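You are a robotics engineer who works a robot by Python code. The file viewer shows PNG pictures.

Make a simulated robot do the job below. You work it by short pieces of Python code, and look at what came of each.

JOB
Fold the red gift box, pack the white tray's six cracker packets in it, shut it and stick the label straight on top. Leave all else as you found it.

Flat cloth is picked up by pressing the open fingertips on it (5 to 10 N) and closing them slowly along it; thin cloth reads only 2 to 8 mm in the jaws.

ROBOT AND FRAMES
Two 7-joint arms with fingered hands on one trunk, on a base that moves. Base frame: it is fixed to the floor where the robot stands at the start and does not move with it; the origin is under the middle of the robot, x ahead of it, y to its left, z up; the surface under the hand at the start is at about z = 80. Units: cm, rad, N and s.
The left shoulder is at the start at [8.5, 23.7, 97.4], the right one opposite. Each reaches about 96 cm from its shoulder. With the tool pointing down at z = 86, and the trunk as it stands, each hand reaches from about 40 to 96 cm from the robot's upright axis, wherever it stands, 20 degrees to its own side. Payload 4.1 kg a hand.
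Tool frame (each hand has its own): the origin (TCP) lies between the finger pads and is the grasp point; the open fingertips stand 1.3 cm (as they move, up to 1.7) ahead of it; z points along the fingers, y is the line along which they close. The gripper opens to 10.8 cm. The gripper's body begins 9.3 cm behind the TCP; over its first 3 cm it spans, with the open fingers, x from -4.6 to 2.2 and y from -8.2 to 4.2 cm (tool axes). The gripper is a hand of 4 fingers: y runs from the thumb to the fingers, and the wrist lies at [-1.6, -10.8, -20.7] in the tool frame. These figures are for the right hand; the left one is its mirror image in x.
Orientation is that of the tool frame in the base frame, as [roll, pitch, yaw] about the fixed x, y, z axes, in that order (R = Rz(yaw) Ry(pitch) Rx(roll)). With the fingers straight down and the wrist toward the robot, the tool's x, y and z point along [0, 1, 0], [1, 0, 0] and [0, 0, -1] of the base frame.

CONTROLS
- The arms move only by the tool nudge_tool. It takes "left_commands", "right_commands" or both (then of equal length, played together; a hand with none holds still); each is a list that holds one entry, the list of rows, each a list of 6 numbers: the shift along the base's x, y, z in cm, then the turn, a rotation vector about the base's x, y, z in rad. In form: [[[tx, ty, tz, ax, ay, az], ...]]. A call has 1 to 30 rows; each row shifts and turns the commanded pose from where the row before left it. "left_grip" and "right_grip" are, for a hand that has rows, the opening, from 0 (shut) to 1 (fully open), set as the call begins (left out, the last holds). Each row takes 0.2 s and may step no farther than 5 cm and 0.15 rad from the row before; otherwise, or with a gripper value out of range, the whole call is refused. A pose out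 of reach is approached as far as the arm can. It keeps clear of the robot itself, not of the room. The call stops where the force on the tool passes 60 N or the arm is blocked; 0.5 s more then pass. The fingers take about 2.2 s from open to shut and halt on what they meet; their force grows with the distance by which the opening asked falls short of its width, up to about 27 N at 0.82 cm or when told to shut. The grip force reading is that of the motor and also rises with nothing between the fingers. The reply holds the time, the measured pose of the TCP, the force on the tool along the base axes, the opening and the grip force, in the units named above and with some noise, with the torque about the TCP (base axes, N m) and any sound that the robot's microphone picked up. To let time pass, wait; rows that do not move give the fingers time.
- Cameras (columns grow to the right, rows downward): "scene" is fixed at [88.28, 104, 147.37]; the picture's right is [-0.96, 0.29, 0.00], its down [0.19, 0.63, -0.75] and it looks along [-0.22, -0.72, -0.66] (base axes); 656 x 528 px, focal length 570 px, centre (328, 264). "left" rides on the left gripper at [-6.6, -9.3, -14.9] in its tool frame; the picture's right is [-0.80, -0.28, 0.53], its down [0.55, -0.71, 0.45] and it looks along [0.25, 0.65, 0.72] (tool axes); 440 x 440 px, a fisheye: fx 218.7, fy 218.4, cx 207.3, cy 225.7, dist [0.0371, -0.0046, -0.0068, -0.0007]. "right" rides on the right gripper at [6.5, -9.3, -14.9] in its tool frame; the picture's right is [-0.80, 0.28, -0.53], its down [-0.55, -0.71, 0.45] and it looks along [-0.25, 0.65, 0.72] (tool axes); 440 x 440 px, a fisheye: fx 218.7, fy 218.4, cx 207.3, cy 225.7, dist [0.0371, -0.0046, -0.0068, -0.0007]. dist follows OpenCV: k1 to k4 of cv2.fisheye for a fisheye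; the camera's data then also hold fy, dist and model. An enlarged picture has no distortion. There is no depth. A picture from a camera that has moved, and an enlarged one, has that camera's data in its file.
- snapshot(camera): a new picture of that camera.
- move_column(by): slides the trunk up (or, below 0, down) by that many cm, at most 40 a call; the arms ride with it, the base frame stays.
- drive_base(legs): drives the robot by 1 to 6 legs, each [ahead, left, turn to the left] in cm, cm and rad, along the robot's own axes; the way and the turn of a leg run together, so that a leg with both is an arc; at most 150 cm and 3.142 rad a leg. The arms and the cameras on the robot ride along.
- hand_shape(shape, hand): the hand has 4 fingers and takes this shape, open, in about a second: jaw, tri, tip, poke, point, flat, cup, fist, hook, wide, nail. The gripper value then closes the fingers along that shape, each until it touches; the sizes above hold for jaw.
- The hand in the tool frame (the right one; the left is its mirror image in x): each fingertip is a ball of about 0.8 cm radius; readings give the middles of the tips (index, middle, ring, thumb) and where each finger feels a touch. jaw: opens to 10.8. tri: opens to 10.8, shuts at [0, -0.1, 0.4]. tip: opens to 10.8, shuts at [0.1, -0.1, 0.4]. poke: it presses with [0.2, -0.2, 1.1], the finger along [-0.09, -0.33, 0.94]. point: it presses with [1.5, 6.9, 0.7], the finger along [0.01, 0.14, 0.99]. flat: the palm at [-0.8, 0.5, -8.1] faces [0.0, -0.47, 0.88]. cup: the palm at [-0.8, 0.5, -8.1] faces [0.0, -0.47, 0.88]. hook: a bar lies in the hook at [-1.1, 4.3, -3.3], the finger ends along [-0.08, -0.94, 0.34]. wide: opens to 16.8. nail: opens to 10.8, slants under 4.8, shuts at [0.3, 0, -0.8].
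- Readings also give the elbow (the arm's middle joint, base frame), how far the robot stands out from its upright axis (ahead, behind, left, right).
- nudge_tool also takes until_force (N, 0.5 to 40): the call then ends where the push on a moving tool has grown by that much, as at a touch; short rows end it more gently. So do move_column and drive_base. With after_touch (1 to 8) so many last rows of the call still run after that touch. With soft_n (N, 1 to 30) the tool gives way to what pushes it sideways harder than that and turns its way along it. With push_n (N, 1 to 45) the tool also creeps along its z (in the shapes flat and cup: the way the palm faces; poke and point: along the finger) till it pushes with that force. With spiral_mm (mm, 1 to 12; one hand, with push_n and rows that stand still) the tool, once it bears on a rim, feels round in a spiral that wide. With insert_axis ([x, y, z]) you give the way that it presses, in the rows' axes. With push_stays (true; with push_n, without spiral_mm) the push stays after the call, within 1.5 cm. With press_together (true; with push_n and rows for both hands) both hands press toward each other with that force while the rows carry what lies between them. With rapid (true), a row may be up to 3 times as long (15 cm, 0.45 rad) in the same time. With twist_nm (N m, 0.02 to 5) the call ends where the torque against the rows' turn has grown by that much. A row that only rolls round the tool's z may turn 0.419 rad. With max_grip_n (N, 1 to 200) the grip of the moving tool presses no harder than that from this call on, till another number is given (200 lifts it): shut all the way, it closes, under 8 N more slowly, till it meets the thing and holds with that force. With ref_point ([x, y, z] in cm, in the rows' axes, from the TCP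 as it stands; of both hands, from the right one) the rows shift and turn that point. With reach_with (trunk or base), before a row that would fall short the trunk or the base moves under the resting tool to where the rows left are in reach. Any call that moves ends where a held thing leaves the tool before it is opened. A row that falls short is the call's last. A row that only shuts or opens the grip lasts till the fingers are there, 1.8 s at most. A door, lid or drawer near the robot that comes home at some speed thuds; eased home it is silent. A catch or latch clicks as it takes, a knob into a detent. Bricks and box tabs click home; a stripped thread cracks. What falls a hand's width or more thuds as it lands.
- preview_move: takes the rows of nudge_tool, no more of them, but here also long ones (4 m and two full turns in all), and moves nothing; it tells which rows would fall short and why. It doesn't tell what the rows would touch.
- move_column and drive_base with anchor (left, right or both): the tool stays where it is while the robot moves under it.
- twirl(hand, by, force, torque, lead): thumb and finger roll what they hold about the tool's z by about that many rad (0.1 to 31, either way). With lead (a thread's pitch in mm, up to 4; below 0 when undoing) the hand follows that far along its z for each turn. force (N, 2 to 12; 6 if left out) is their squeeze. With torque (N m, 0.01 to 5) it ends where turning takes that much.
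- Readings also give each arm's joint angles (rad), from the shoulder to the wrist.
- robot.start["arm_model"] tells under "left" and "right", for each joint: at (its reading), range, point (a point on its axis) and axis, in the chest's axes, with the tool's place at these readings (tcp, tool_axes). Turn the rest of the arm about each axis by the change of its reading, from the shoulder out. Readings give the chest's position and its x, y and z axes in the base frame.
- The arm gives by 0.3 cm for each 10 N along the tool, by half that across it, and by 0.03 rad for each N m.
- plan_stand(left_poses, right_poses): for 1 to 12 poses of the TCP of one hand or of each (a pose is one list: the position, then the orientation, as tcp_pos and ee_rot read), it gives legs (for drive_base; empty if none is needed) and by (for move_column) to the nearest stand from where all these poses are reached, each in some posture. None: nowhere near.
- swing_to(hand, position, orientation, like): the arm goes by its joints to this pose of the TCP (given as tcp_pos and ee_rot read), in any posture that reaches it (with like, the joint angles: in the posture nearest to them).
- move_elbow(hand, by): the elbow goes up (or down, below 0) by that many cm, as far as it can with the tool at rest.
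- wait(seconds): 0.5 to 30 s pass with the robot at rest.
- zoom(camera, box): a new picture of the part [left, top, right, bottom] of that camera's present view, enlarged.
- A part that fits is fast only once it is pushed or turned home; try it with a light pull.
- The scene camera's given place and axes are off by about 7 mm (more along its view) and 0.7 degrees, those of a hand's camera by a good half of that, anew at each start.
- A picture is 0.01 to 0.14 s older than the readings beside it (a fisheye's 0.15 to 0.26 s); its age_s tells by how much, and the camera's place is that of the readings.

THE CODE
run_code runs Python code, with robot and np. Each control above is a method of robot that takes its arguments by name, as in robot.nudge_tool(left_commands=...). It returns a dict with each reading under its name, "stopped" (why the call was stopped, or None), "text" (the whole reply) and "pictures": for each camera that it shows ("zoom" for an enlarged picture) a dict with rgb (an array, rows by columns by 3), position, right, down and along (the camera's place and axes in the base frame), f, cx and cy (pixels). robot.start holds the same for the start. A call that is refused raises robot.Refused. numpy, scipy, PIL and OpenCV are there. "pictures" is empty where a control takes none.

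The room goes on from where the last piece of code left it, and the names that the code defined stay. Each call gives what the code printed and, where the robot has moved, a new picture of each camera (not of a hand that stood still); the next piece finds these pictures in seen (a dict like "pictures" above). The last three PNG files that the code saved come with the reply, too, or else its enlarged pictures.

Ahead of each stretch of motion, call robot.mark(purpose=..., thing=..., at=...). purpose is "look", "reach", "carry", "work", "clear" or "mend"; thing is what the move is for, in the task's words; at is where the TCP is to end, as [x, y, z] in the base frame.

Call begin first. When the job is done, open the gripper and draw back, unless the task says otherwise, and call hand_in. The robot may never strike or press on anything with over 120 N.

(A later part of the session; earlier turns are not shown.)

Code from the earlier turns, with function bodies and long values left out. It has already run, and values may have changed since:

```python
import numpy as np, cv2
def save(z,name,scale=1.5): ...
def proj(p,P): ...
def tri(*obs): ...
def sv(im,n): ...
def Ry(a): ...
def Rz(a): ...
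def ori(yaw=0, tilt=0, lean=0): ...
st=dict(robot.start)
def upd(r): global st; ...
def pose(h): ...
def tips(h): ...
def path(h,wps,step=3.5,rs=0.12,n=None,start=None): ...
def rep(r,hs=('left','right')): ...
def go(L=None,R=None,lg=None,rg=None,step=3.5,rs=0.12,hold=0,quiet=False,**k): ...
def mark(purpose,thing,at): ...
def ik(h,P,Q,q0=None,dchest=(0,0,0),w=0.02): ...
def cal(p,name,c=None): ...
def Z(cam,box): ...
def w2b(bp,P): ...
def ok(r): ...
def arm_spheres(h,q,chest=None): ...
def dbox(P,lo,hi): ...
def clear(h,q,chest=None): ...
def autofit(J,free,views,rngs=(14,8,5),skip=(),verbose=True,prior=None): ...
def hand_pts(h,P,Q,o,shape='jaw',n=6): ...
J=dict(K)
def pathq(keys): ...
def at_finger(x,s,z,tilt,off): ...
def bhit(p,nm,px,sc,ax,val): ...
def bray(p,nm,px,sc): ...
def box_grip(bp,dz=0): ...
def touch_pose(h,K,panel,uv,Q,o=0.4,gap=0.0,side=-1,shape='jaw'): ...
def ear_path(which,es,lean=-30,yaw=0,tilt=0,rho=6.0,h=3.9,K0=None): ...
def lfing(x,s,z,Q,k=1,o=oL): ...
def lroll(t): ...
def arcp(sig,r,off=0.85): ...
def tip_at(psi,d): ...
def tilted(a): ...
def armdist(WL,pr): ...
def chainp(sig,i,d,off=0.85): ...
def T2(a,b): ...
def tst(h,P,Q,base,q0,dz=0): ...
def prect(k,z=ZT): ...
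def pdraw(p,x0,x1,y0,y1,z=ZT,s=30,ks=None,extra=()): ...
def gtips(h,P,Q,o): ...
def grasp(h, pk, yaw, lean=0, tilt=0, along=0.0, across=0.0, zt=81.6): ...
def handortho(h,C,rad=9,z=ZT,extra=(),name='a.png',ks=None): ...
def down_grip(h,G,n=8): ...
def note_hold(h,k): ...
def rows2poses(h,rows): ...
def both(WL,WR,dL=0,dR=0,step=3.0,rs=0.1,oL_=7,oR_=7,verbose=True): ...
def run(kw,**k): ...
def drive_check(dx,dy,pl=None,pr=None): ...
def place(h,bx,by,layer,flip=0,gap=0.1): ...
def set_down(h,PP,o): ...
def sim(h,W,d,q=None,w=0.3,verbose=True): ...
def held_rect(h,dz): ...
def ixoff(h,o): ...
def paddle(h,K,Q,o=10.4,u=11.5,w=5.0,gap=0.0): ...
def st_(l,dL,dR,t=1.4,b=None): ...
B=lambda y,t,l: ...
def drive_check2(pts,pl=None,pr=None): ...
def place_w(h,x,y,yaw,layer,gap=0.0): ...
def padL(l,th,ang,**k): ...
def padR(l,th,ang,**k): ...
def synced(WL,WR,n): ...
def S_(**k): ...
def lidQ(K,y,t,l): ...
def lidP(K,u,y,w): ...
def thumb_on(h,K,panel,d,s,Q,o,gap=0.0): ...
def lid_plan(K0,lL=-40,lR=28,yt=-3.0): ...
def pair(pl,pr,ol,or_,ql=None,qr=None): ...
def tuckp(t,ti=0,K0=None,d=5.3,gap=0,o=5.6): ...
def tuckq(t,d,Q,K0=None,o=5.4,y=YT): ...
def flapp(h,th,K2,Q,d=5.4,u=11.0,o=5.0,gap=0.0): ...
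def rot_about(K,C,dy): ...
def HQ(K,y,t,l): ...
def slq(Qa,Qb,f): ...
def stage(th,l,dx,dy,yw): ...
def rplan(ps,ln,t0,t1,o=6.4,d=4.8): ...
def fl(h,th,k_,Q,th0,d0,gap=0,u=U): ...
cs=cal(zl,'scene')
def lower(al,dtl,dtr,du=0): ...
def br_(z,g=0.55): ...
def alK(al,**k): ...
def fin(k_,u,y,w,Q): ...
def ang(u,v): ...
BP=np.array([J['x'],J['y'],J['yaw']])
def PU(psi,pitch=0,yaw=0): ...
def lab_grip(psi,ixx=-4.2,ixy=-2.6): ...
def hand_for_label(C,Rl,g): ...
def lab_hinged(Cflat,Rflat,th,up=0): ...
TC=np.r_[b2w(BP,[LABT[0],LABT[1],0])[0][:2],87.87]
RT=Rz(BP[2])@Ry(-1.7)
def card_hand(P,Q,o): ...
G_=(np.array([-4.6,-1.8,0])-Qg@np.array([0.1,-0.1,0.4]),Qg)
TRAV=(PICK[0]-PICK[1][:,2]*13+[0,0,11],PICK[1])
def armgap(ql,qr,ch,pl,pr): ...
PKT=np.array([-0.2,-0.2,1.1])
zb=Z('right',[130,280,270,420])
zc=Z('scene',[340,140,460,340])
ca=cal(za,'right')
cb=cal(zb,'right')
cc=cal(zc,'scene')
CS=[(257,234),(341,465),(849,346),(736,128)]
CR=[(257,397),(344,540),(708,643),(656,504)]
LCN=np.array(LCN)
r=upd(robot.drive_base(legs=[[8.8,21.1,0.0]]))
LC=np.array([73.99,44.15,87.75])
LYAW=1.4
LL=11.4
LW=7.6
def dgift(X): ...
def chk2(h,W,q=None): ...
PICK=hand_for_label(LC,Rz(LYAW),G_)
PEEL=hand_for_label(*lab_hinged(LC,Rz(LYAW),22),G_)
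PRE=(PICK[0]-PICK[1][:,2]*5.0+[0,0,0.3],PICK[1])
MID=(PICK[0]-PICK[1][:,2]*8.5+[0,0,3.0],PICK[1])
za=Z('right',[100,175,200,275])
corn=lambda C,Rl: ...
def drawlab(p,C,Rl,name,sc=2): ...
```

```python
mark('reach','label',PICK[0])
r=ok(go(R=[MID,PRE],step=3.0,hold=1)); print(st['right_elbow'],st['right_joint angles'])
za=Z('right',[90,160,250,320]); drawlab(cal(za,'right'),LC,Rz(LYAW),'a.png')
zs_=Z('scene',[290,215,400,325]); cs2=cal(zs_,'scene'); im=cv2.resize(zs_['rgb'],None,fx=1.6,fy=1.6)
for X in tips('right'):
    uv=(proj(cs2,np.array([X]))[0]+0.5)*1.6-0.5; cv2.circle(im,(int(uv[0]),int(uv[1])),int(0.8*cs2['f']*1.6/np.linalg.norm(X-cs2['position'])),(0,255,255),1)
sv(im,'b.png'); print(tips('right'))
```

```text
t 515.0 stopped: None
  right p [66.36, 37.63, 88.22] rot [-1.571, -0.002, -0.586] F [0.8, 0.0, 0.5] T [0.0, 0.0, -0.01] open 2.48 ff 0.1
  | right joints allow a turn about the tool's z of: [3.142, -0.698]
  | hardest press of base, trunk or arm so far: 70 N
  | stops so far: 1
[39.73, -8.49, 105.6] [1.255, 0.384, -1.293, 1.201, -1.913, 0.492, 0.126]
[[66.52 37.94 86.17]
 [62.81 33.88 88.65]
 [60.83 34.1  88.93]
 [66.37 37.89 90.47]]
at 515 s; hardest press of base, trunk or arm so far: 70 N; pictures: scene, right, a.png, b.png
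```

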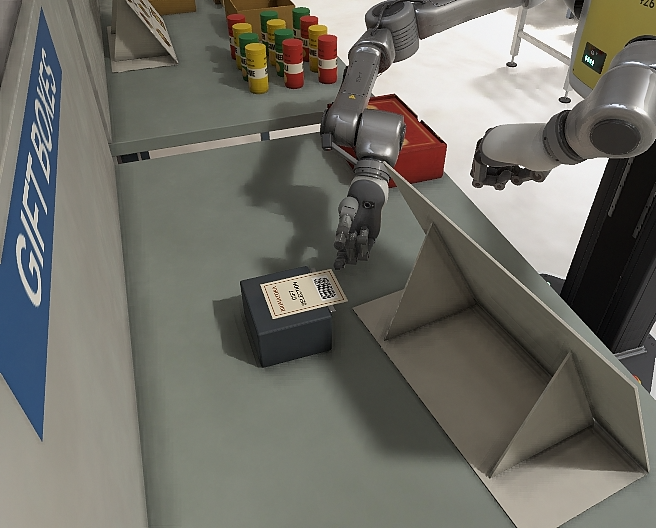

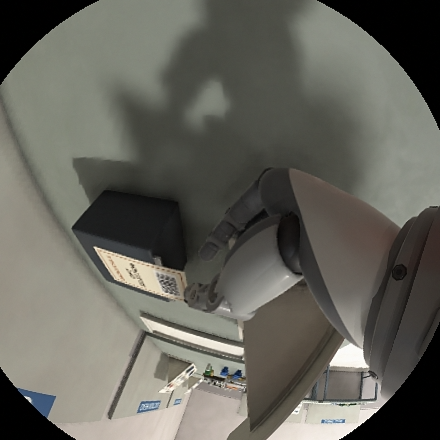

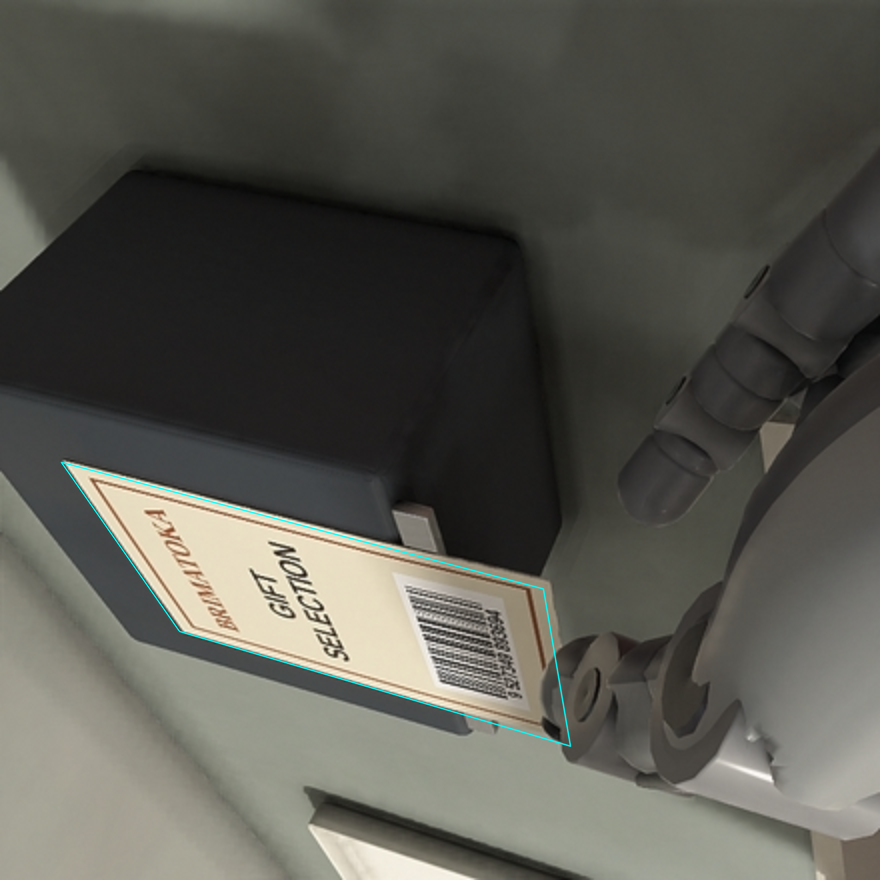

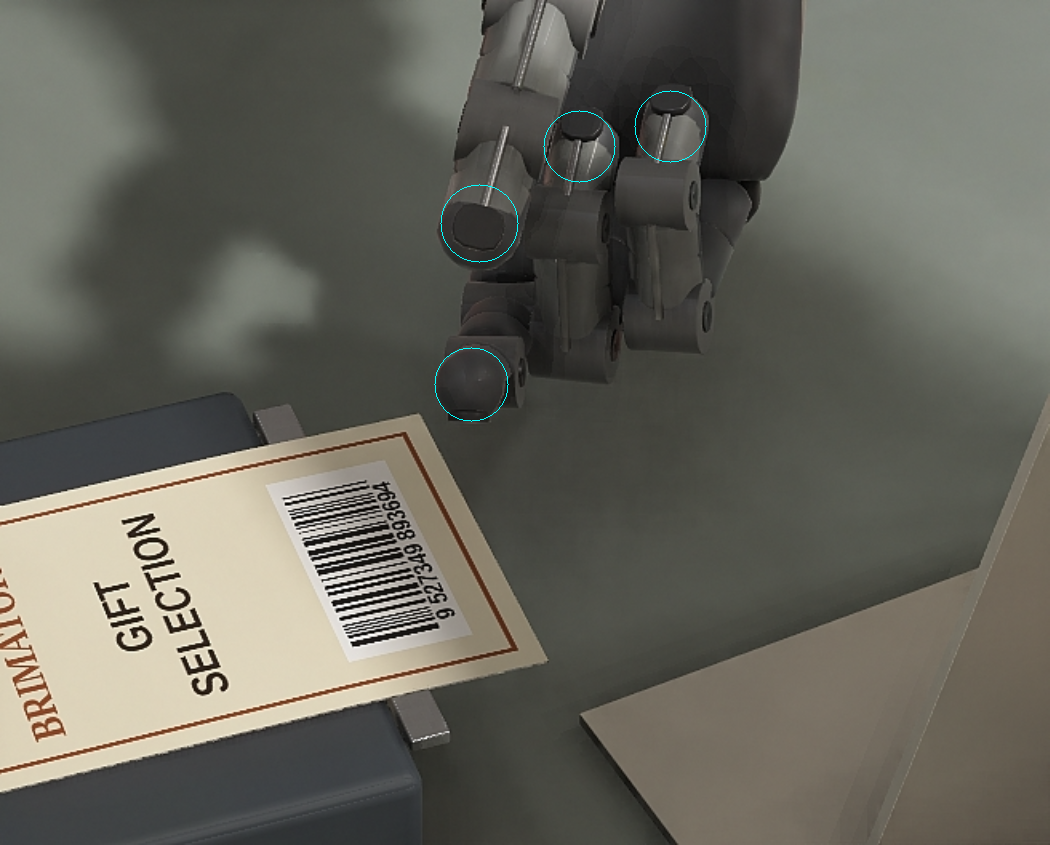

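```python
P=PICK[0]+np.array([-0.05,-0.1,0.0])
r=ok(go(R=[(P+(pose('right')[0]-P)*0.45*np.array([1,1,0.3]),PICK[1]),(P,PICK[1])],step=1.6,hold=1)); print(tips('right'))
za=Z('right',[110,200,250,340]); save(za,'a.png',2)
zs_=Z('scene',[290,230,400,340]); save(zs_,'b.png',1.6)
```

```text
t 516.4 stopped: None
  right p [68.91, 42.04, 87.54] rot [-1.57, -0.001, -0.587] F [0.4, 0.1, 0.3] T [0.0, -0.03, 0.0] open 2.48 ff 0.0
  | right joints allow a turn about the tool's z of: [1.222, -0.698]
  | hardest press of base, trunk or arm so far: 70 N
  | stops so far: 1
[[69.07 42.35 85.49]
 [65.36 38.29 87.97]
 [63.38 38.51 88.24]
 [68.92 42.29 89.79]]
at 516 s; hardest press of base, trunk or arm so far: 70 N; pictures: scene, right, a.png, b.png
```

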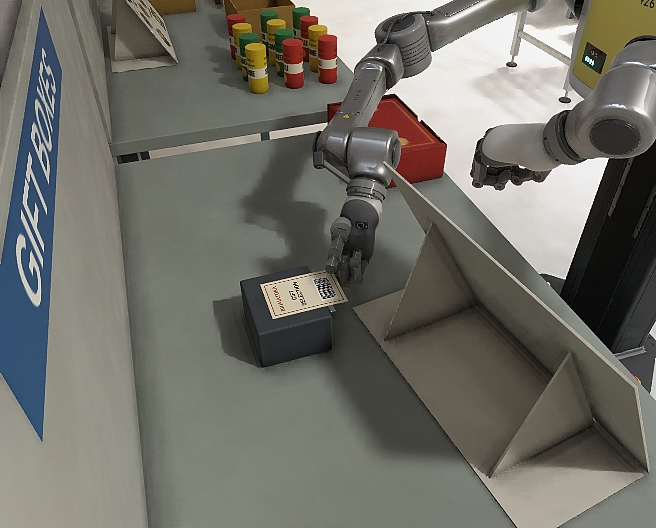

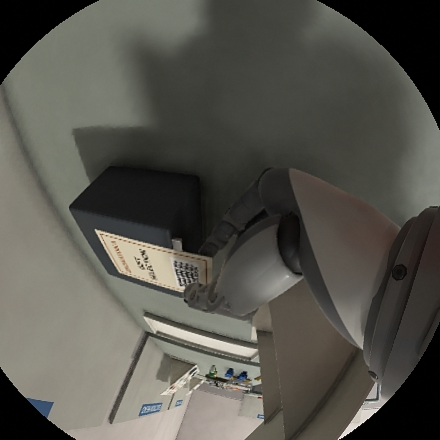

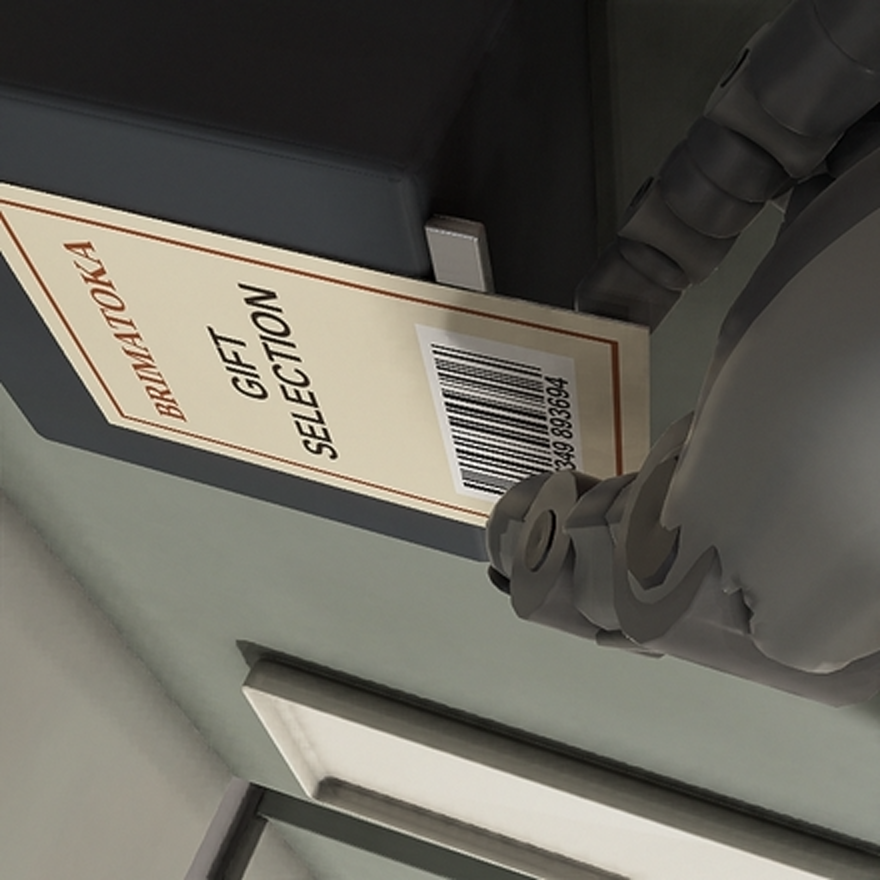

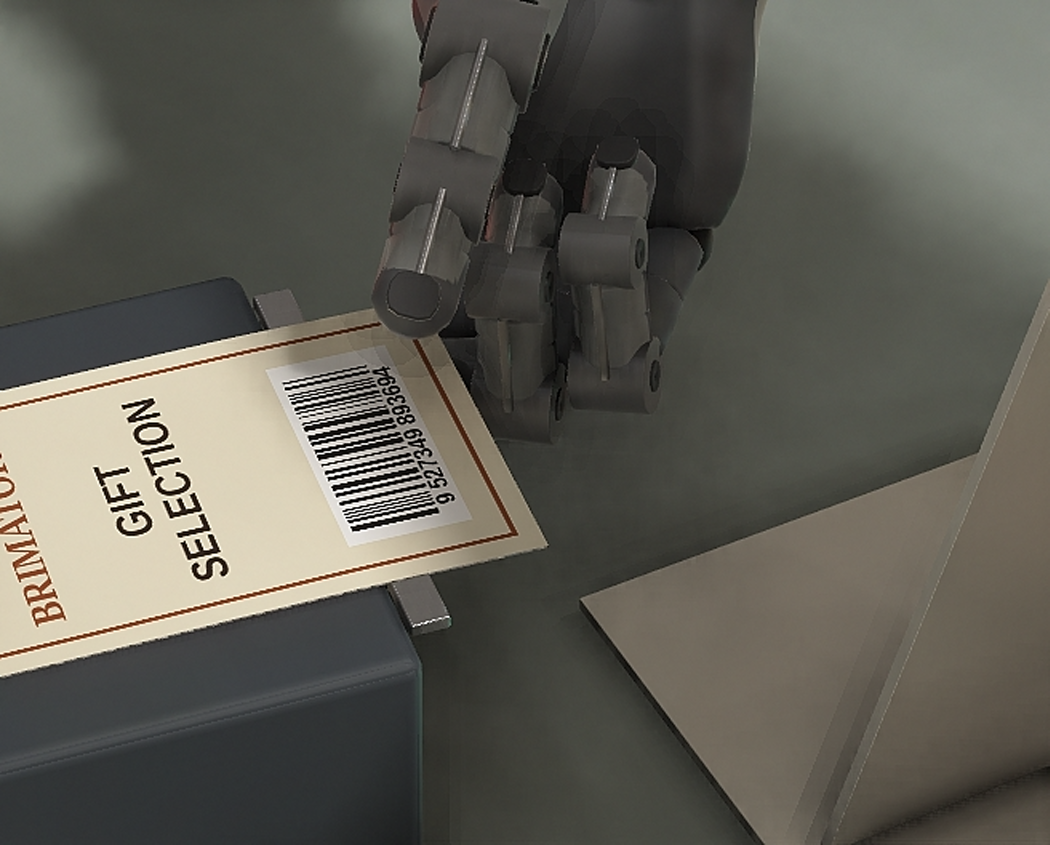

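```python
mark('reach','label',pose('right')[0])
r=ok(run(dict(right_commands=[[[0.]*6]],right_grip=0.0,max_grip_n=10))); print(tips('right'),st['right_fingertips'])
za=Z('right',[85,200,235,350]); drawlab(cal(za,'right'),LC,Rz(LYAW),'a.png')
zs_=Z('scene',[250,230,390,342]); drawlab(cal(zs_,'scene'),LC,Rz(LYAW),'b.png',1.6)
```

```text
t 518.0 stopped: None
  left p [43.06, 43.11, 99.94] rot [3.048, 0.347, 0.754] F [0.1, 0.6, 0.0] T [0.04, -0.02, -0.02] open 0.0 ff 0.0
  right p [69.04, 42.1, 87.51] rot [-1.571, -0.002, -0.587] F [-0.2, 2.4, -0.6] T [0.0, 0.03, 0.0] open 0.0 ff 10.1
  | left_mean force: [0.1, -0.03, -0.07]
  | right_mean force: [-0.2, 0.12, 0.04]
  | right_touch: [[0.31, 0.02, 0.41], -, -, [0.17, -0.06, 0.32]]
  | right joints allow a turn about the tool's z of: [1.222, -0.698]
  | hardest press of base, trunk or arm so far: 70 N
  | stops so far: 1
[[69.55 42.3  86.9 ]
 [65.25 37.96 87.93]
 [63.34 38.4  88.27]
 [69.3  42.29 88.05]] [[0.31, 0.61, 0.45], [-0.86, -0.42, -5.55], [-2.69, -0.76, -6.24], [0.11, -0.54, 0.3]]
at 518 s; hardest press of base, trunk or arm so far: 70 N; pictures: scene, right, a.png, b.png
```

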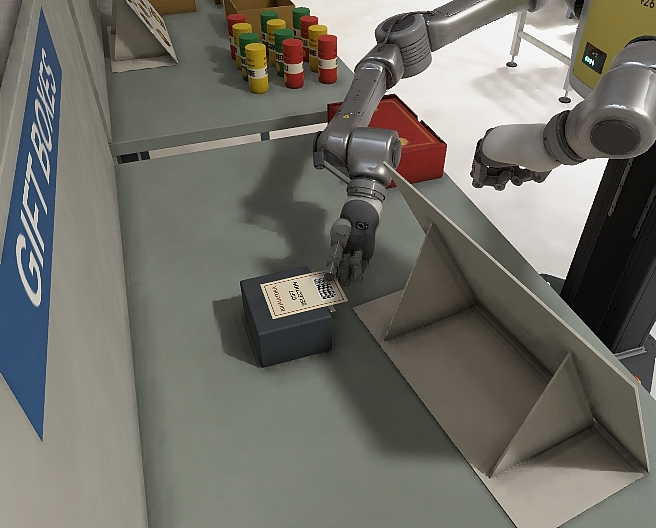

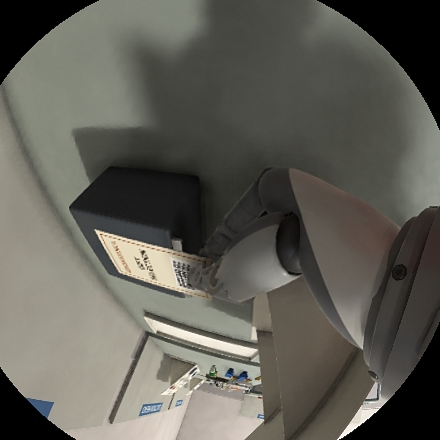

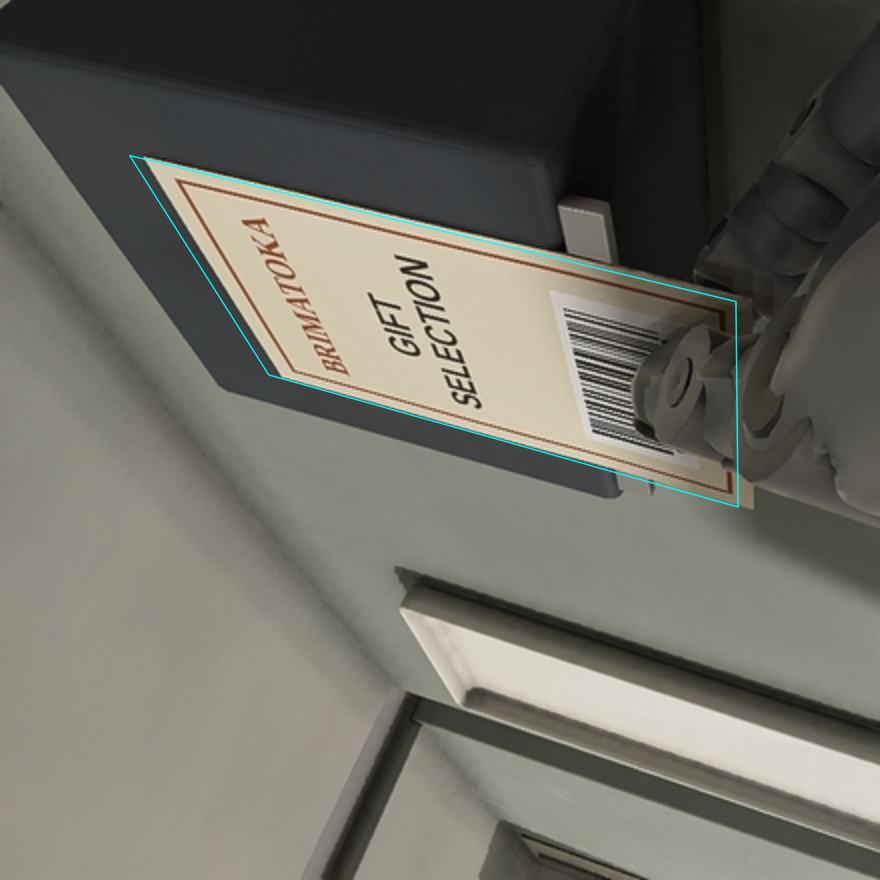

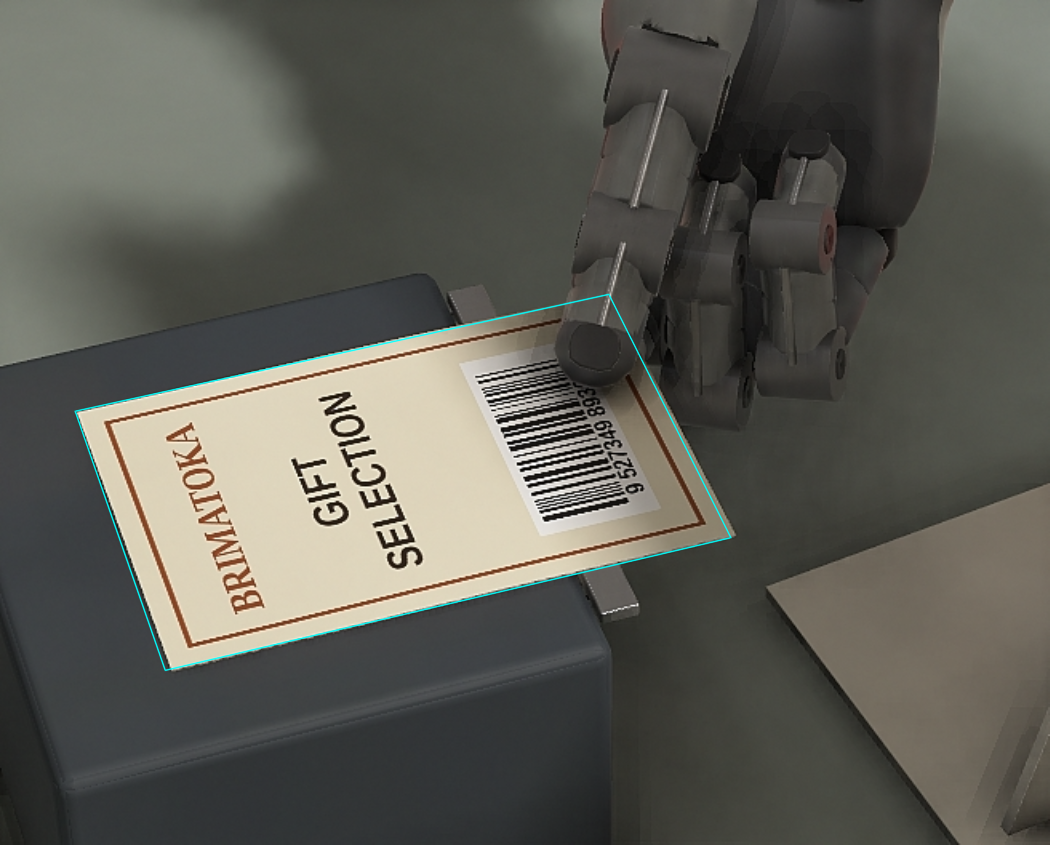

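```python
LC2=LC+np.array([-0.15,0,-0.1]); pR,QR0=pose('right'); Rl0=Rz(LYAW)
G1=(Rl0.T@(pR-LC2),Rl0.T@QR0); print(G1[0])
W=[hand_for_label(*lab_hinged(LC2,Rl0,th,up),G1) for th,up in ((3,0),(7,0.1),(12,0.3),(17,0.7),(21,1.4))]
rows=[]; s=pose('right')
for w in W: rows+=path('right',[w],n=1,start=s); s=w
print(robot.preview_move(right_commands=[rows])['text'][:60])
mark('work','label',W[-1][0])
r=run(dict(right_commands=[rows]),until_force=10); print(st['right_fingertips'])
Cn,Rn=lab_hinged(LC2,Rl0,21,1.4)
za=Z('right',[85,200,235,350]); drawlab(cal(za,'right'),Cn,Rn,'a.png')
zs_=Z('scene',[240,220,380,332]); drawlab(cal(zs_,'scene'),Cn,Rn,'b.png',1.6)
```

```text
[-4.85 -1.93 -0.14]
every row is in reach
right fingertips at the last pose, as 
t 520.6 stopped: None
  left p [43.06, 43.07, 99.96] rot [3.048, 0.347, 0.754] F [0.0, -0.5, 0.0] T [0.02, 0.0, 0.0] open 0.0 ff 0.1
  right p [69.67, 41.92, 92.73] rot [-1.788, 0.304, -0.618] F [0.4, -0.6, -0.7] T [0.05, 0.04, -0.01] open 0.0 ff 10.0
  | right_touch: [[0.22, 0.12, 0.42], -, -, [0.19, -0.03, 0.39]]
  | right joints allow a turn about the tool's z of: [1.222, -1.92]
  | hardest press of base, trunk or arm so far: 70 N
  | stops so far: 1
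[[0.31, 0.61, 0.45], [-0.91, -0.32, -6.31], [-2.71, -0.49, -7.04], [0.11, -0.54, 0.3]]
at 521 s; hardest press of base, trunk or arm so far: 70 N; pictures: scene, right, a.png, b.png
```

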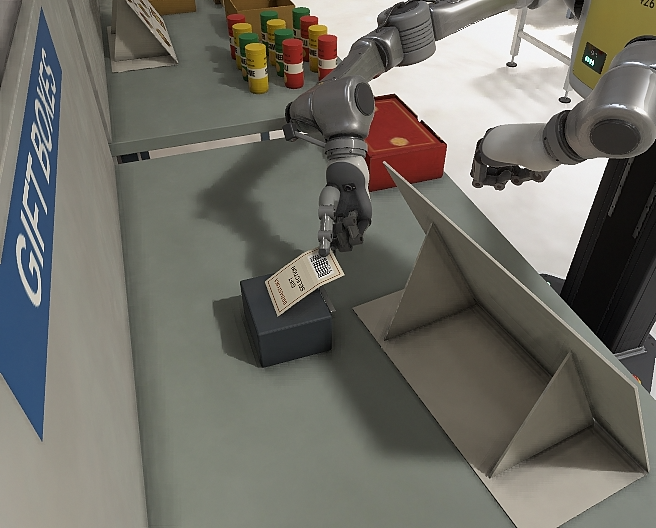

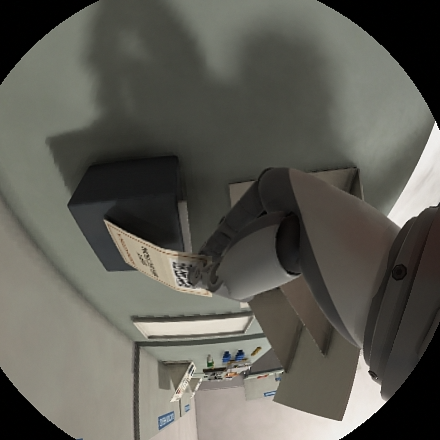

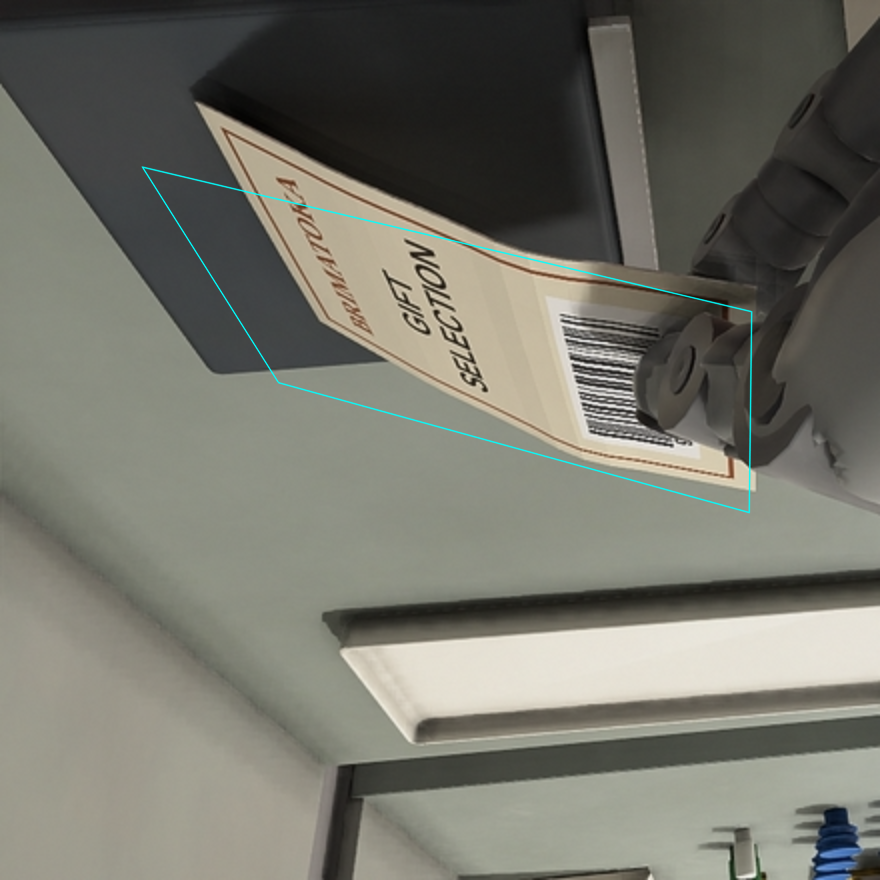

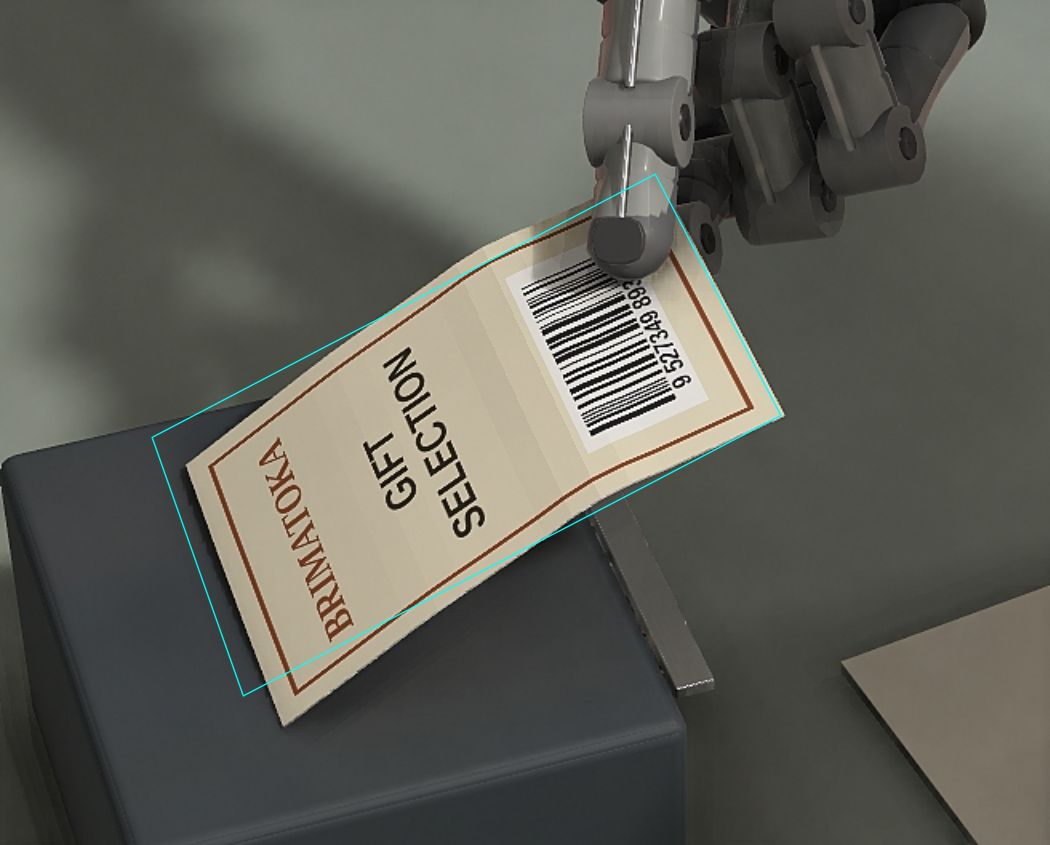

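```python
ca=cal(za,'right'); cs2=cal(zs_,'scene')
for nm,a_,b_ in (('farR',(186,467),(194,101)),('farL',(283,726),(321,321)),('nearL',(784,414),(757,490)),('kinkL',(598,498),(580,458)),('kinkR',(488,245),(525,252))):
    print(nm,tri((cs2,a_[0]/1.6,a_[1]/1.6),(ca,b_[0]/2,b_[1]/2)))
pR,QR0=pose('right'); pL,QL0=pose('left')
Qpl=Rz(BP[2])@Ry(22)@G1[1]
HOV=(np.array([41.0,-6.5,99.5]),Qpl)
WRc=[(pR+[-0.8,-0.6,4.0],QR0),(pR+[-3,-7,7.5],QR0),(np.array([60,22,102.]),Qpl),(np.array([50,6,101.5]),Qpl),HOV]
qr=chk2('right',WRc); qr2=chk2('right',[(np.array([39.3,-6.7,93]),Qpl),(np.array([36,-6.7,93]),Qpl)],q=qr)
Xp=TC+RT@[4.3,0,0.0]
for Q in (ori(-45,10,-20),ori(-60,10,-25),ori(-70,15,-25),ori(-50,5,-35),ori(-60,0,-30)):
    print((Q@[0.09,-0.33,0.94]).round(2))
    WLc=[(np.array([43,30,100.]),slq(QL0,Q,.4)),(np.array([47,15,98.]),slq(QL0,Q,.8)),(Xp+[1,8,7]-Q@PKT,Q),(Xp-Q@PKT,Q)]
    q=np.array(st['left_joint angles'])
    for w in WLc: q,e,pts=ik('left',*w,q0=q,w=0.3)
    print('   ',round(e,1),q.round(2),pts[3].round(0),clear('left',q),armgap(q,qr2,None,WLc[-1],(np.array([39.3,-6.7,93]),Qpl)))
```

```text
farR (array([78.94, 40.17, 87.75]), [0.01, 0.01])
farL (array([78.65, 47.77, 87.65]), [0.03, 0.03])
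nearL (array([68.61, 47.5 , 92.82]), [0.01, 0.01])
kinkL (array([72.33, 47.61, 91.75]), [0.02, 0.02])
kinkR (array([72.5 , 39.98, 91.91]), [0.08, 0.08])
[68.9 41.3 96.7] err 0.0 [ 1.4   0.24 -1.12  0.84 -1.41  0.9  -0.15] elb [ 41.  -1. 110.] gift 13.3 {'tubes': 40.3, 'table': 14.7, 'card': 5.0}
[ 66.7  34.9 100.2] err 0.0 [ 1.38  0.45 -1.11  1.13 -1.43  0.93 -0.03] elb [ 41.  -9. 112.] gift 15.8 {'tubes': 34.0, 'table': 18.2, 'card': 10.1}
[ 60.  22. 102.] err 0.0 [ 1.26  0.81 -1.05  1.56 -1.4   0.97  0.04] elb [ 37. -23. 112.] gift 12.2 {'tubes': 23.1, 'table': 20.1, 'card': 23.5}
[ 50.    6.  101.5] err 0.0 [ 0.98  1.27 -0.91  1.95 -1.24  0.93 -0.12] elb [ 23. -37. 114.] gift 11.3 {'tubes': 19.6, 'table': 19.6, 'card': 40.6}
[41.  -6.5 99.5] err 0.0 [ 0.59  1.75 -0.87  2.14 -0.82  0.75 -0.69] elb [  8. -42. 122.] gift 9.3 {'tubes': 19.3, 'table': 17.6, 'card': 54.1}
[39.3 -6.7 93. ] err 0.0 [ 0.47  1.71 -0.93  2.14 -0.88  0.63 -0.78] elb [  8. -43. 119.] gift 3.1 {'tubes': 15.3, 'table': 11.1, 'card': 53.1}
[36.  -6.7 93. ] err 0.0 [ 0.39  1.79 -0.93  2.24 -0.82  0.54 -0.88] elb [  5. -43. 122.] gift 4.7 {'tubes': 16.8, 'table': 11.1, 'card': 54.0}
[-0.29 -0.05 -0.96]
    0.0 [ 1.32  0.41 -1.46  1.84  0.65 -0.73  1.35] [ 41.  46. 108.] {'tubes': 42.1, 'table': 14.5, 'card': 9.6} 6.7
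[-0.36 -0.01 -0.93]
    0.0 [ 1.51  0.44 -1.63  1.72  1.21 -0.31  0.89] [ 42.  45. 115.] {'tubes': 41.4, 'table': 14.0, 'card': 10.6} 7.8
[-0.33 -0.02 -0.95]
    0.0 [ 1.58  0.42 -1.62  1.62  2.03 -0.26  0.01] [ 42.  43. 117.] {'tubes': 41.3, 'table': 14.0, 'card': 11.6} 7.3
[-0.52 -0.1  -0.85]
    0.0 [ 1.49  0.45 -1.63  1.72  1.22 -0.3   1.1 ] [ 42.  45. 114.] {'tubes': 42.4, 'table': 12.9, 'card': 9.9} 7.4
[-0.5   0.09 -0.86]
    0.0 [ 1.69  0.36 -1.7   1.57  2.   -0.37  0.4 ] [ 42.  40. 121.] {'tubes': 40.3, 'table': 13.4, 'card': 14.5} 7.7
at 521 s; hardest press of base, trunk or arm so far: 70 N; pictures: none, as the robot has not moved
```

```python
QLk=ori(-60,10,-25)
WRc=[(pR+[-0.2,-0.5,3.5],QR0),(pR+[-2,-6,7.5],QR0),(np.array([60,22,102.]),Qpl),(np.array([50,6,101.5]),Qpl),HOV]
WLc=[(np.array([43,32,100.]),slq(QL0,QLk,.4)),(np.array([47,19,99.]),slq(QL0,QLk,.8)),(np.array([51,8,97.]),QLk)]
b=path('right',WRc[:1],n=2)+path('right',WRc[1:],step=3.3,start=WRc[0]); a=path('left',WLc,step=3.2); a=[[0.]*6]*(len(b)-len(a)+1)+a; b=b+[[0.]*6]; print(len(a),len(b))
ql=qr=None; out=[]
for pl,pr in zip(rows2poses('left',a),rows2poses('right',b)):
    ql,_,_=ik('left',*pl,q0=ql,w=0.3); qr,_,_=ik('right',*pr,q0=qr,w=0.3)
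    XL,rl=arm_spheres('left',ql); X2,r2,_=hand_pts('left',*pl,1); XL=np.r_[XL,X2]; rl=np.r_[rl,r2]
    LB=pr[0]+np.array([[x,y,z] for x,z in ((0,0),(4,-1.5),(9,-5.5),(6,-9)) for y in (-2,5.7)])
    out.append([armgap(ql,qr,None,pl,pr),(np.linalg.norm(XL[:,None]-LB[None],axis=2)-rl[:,None]).min(),clear('left',ql)['card'],clear('right',qr)['card'],dgift(LB).min()])
print(np.array(out).min(0).round(1))
kw=dict(left_commands=[a+[[0.]*6]*2],right_commands=[b+[[0.]*6]*2]); print(robot.preview_move(**kw)['text'][:60])
mark('carry','label',HOV[0])
r=ok(run(kw)); print(st['left_elbow'],st['right_elbow'],st['right_fingertips'])
za=Z('right',[60,150,260,350]); save(za,'a.png',2)
zs_=Z('scene',[320,65,460,195]); save(zs_,'b.png',1.6)
zl_=Z('left',[130,110,380,360]); save(zl_,'c.png',2)
```

```text
21 21
[11.7  7.   9.7  5.3  2.2]
every row is in reach
left fingertips at the last pose, as n
t 526.4 stopped: None
  left p [50.94, 8.19, 96.94] rot [2.947, 0.427, 0.443] F [0.0, -0.4, 0.1] T [-0.02, -0.02, 0.01] open 0.0 ff 0.1
  right p [41.0, -6.47, 99.55] rot [-1.796, 0.305, -0.604] F [0.0, 0.2, 0.1] T [0.02, 0.01, 0.0] open 0.0 ff 10.4
  | left_mean force: [0.12, -0.42, -0.09]
  | right_mean force: [0.13, 0.23, 0.11]
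  | right_touch: [[0.07, 0.13, 0.34], -, -, [0.22, -0.06, 0.36]]
  | left joints allow a turn about the tool's z of: [2.967, 0.0]
  | right joints allow a turn about the tool's z of: [3.491, -1.222]
  | hardest press of base, trunk or arm so far: 70 N
  | stops so far: 1
[38.63, 54.16, 125.87] [7.06, -42.94, 121.42] [[0.2, 0.65, 0.41], [-0.91, -0.32, -6.31], [-2.69, -0.36, -7.09], [0.11, -0.54, 0.3]]
at 526 s; hardest press of base, trunk or arm so far: 70 N; pictures: scene, right, left, a.png, b.png, c.png
```

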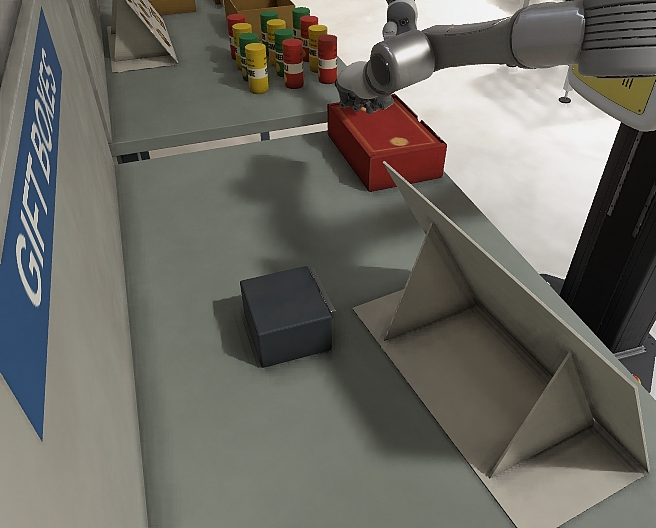

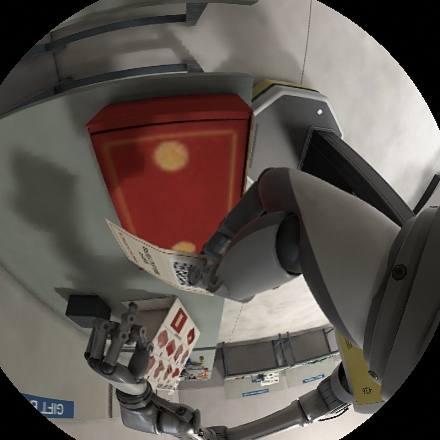

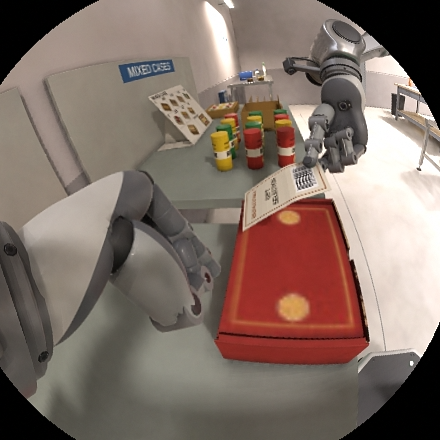

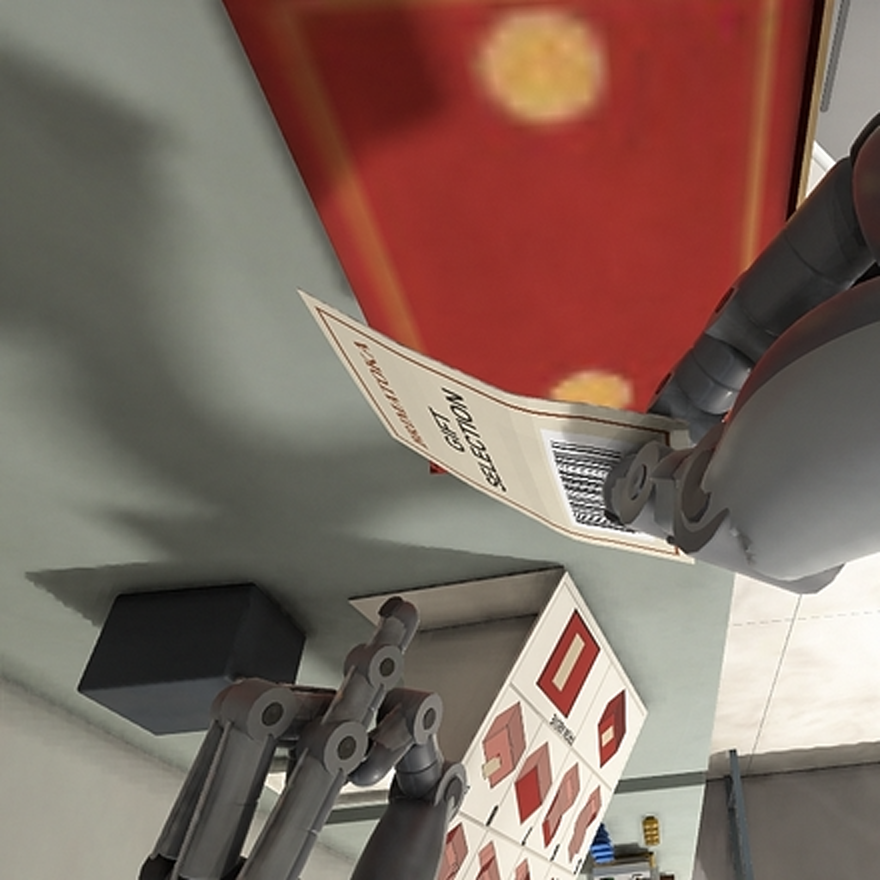

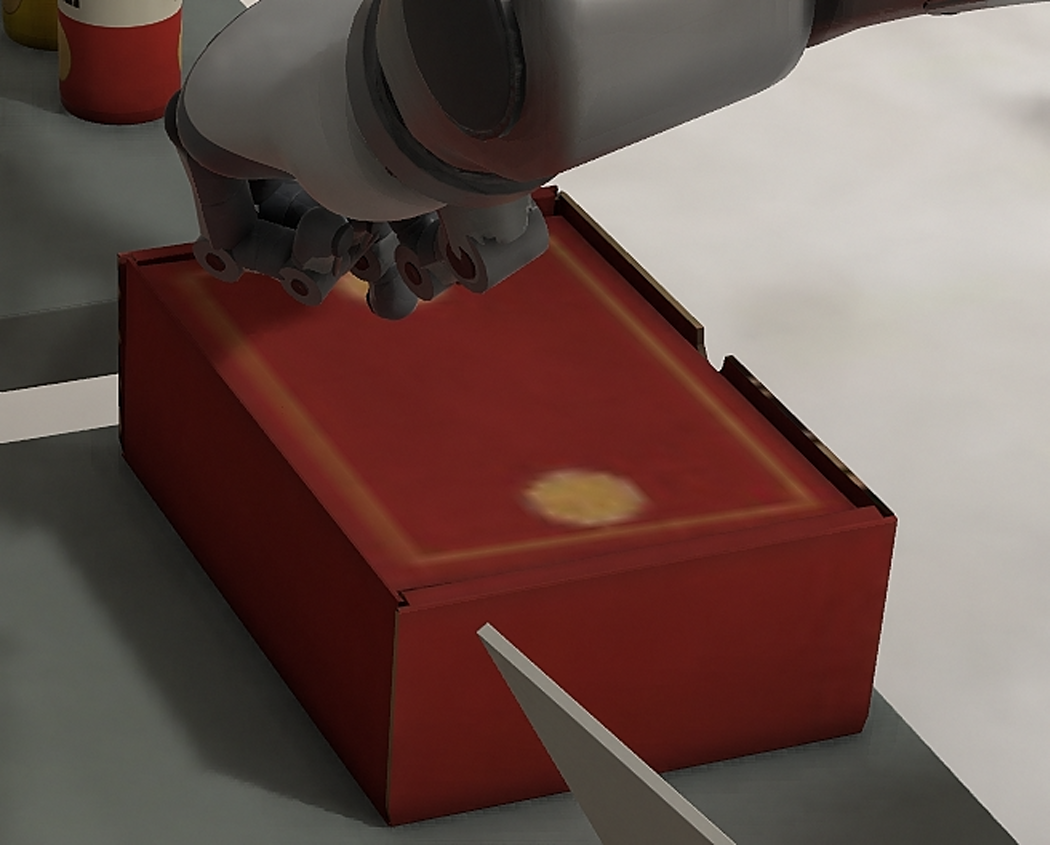

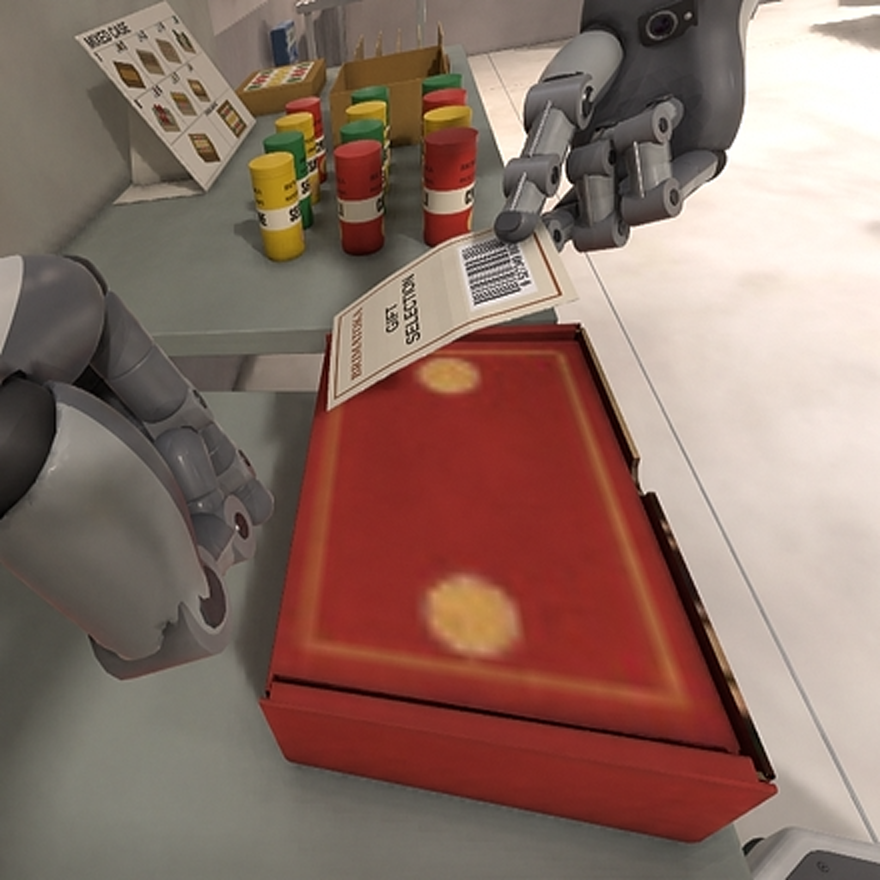

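```python
za=Z('right',[100,195,225,320]); save(za,'a.png',2.4)
zl_=Z('left',[235,145,335,245]); save(zl_,'b.png',2.4)
V=[('scene',zs_),('left',Z('left',[205,185,385,365])),('right',Z('right',[75,85,265,275]))]
K=autofit(dict(J),['x','y','yaw'],V[1:],rngs=(8,5,4,3)); KH=dict(K)
K2_=autofit(dict(J),['x','y','yaw'],V[:1],rngs=(8,5,4,3))
for v in V[1:]: autofit(dict(KH),['x','y','yaw'],[v],rngs=(8,5,4,3))
```

```text
x=43.15(0.0) y=-2.39(0.0) yaw=2.40(0.1) n [30, 36] med 0.26
x=43.28(0.0) y=-2.49(0.0) yaw=2.54(0.1) n [54] med 0.12
x=42.99(0.0) y=-2.33(0.0) yaw=2.10(0.2) n [28] med 0.18
x=43.23(0.0) y=-2.42(0.0) yaw=1.86(0.3) n [30] med 0.34
at 526 s; hardest press of base, trunk or arm so far: 70 N; pictures: a.png, b.png
```

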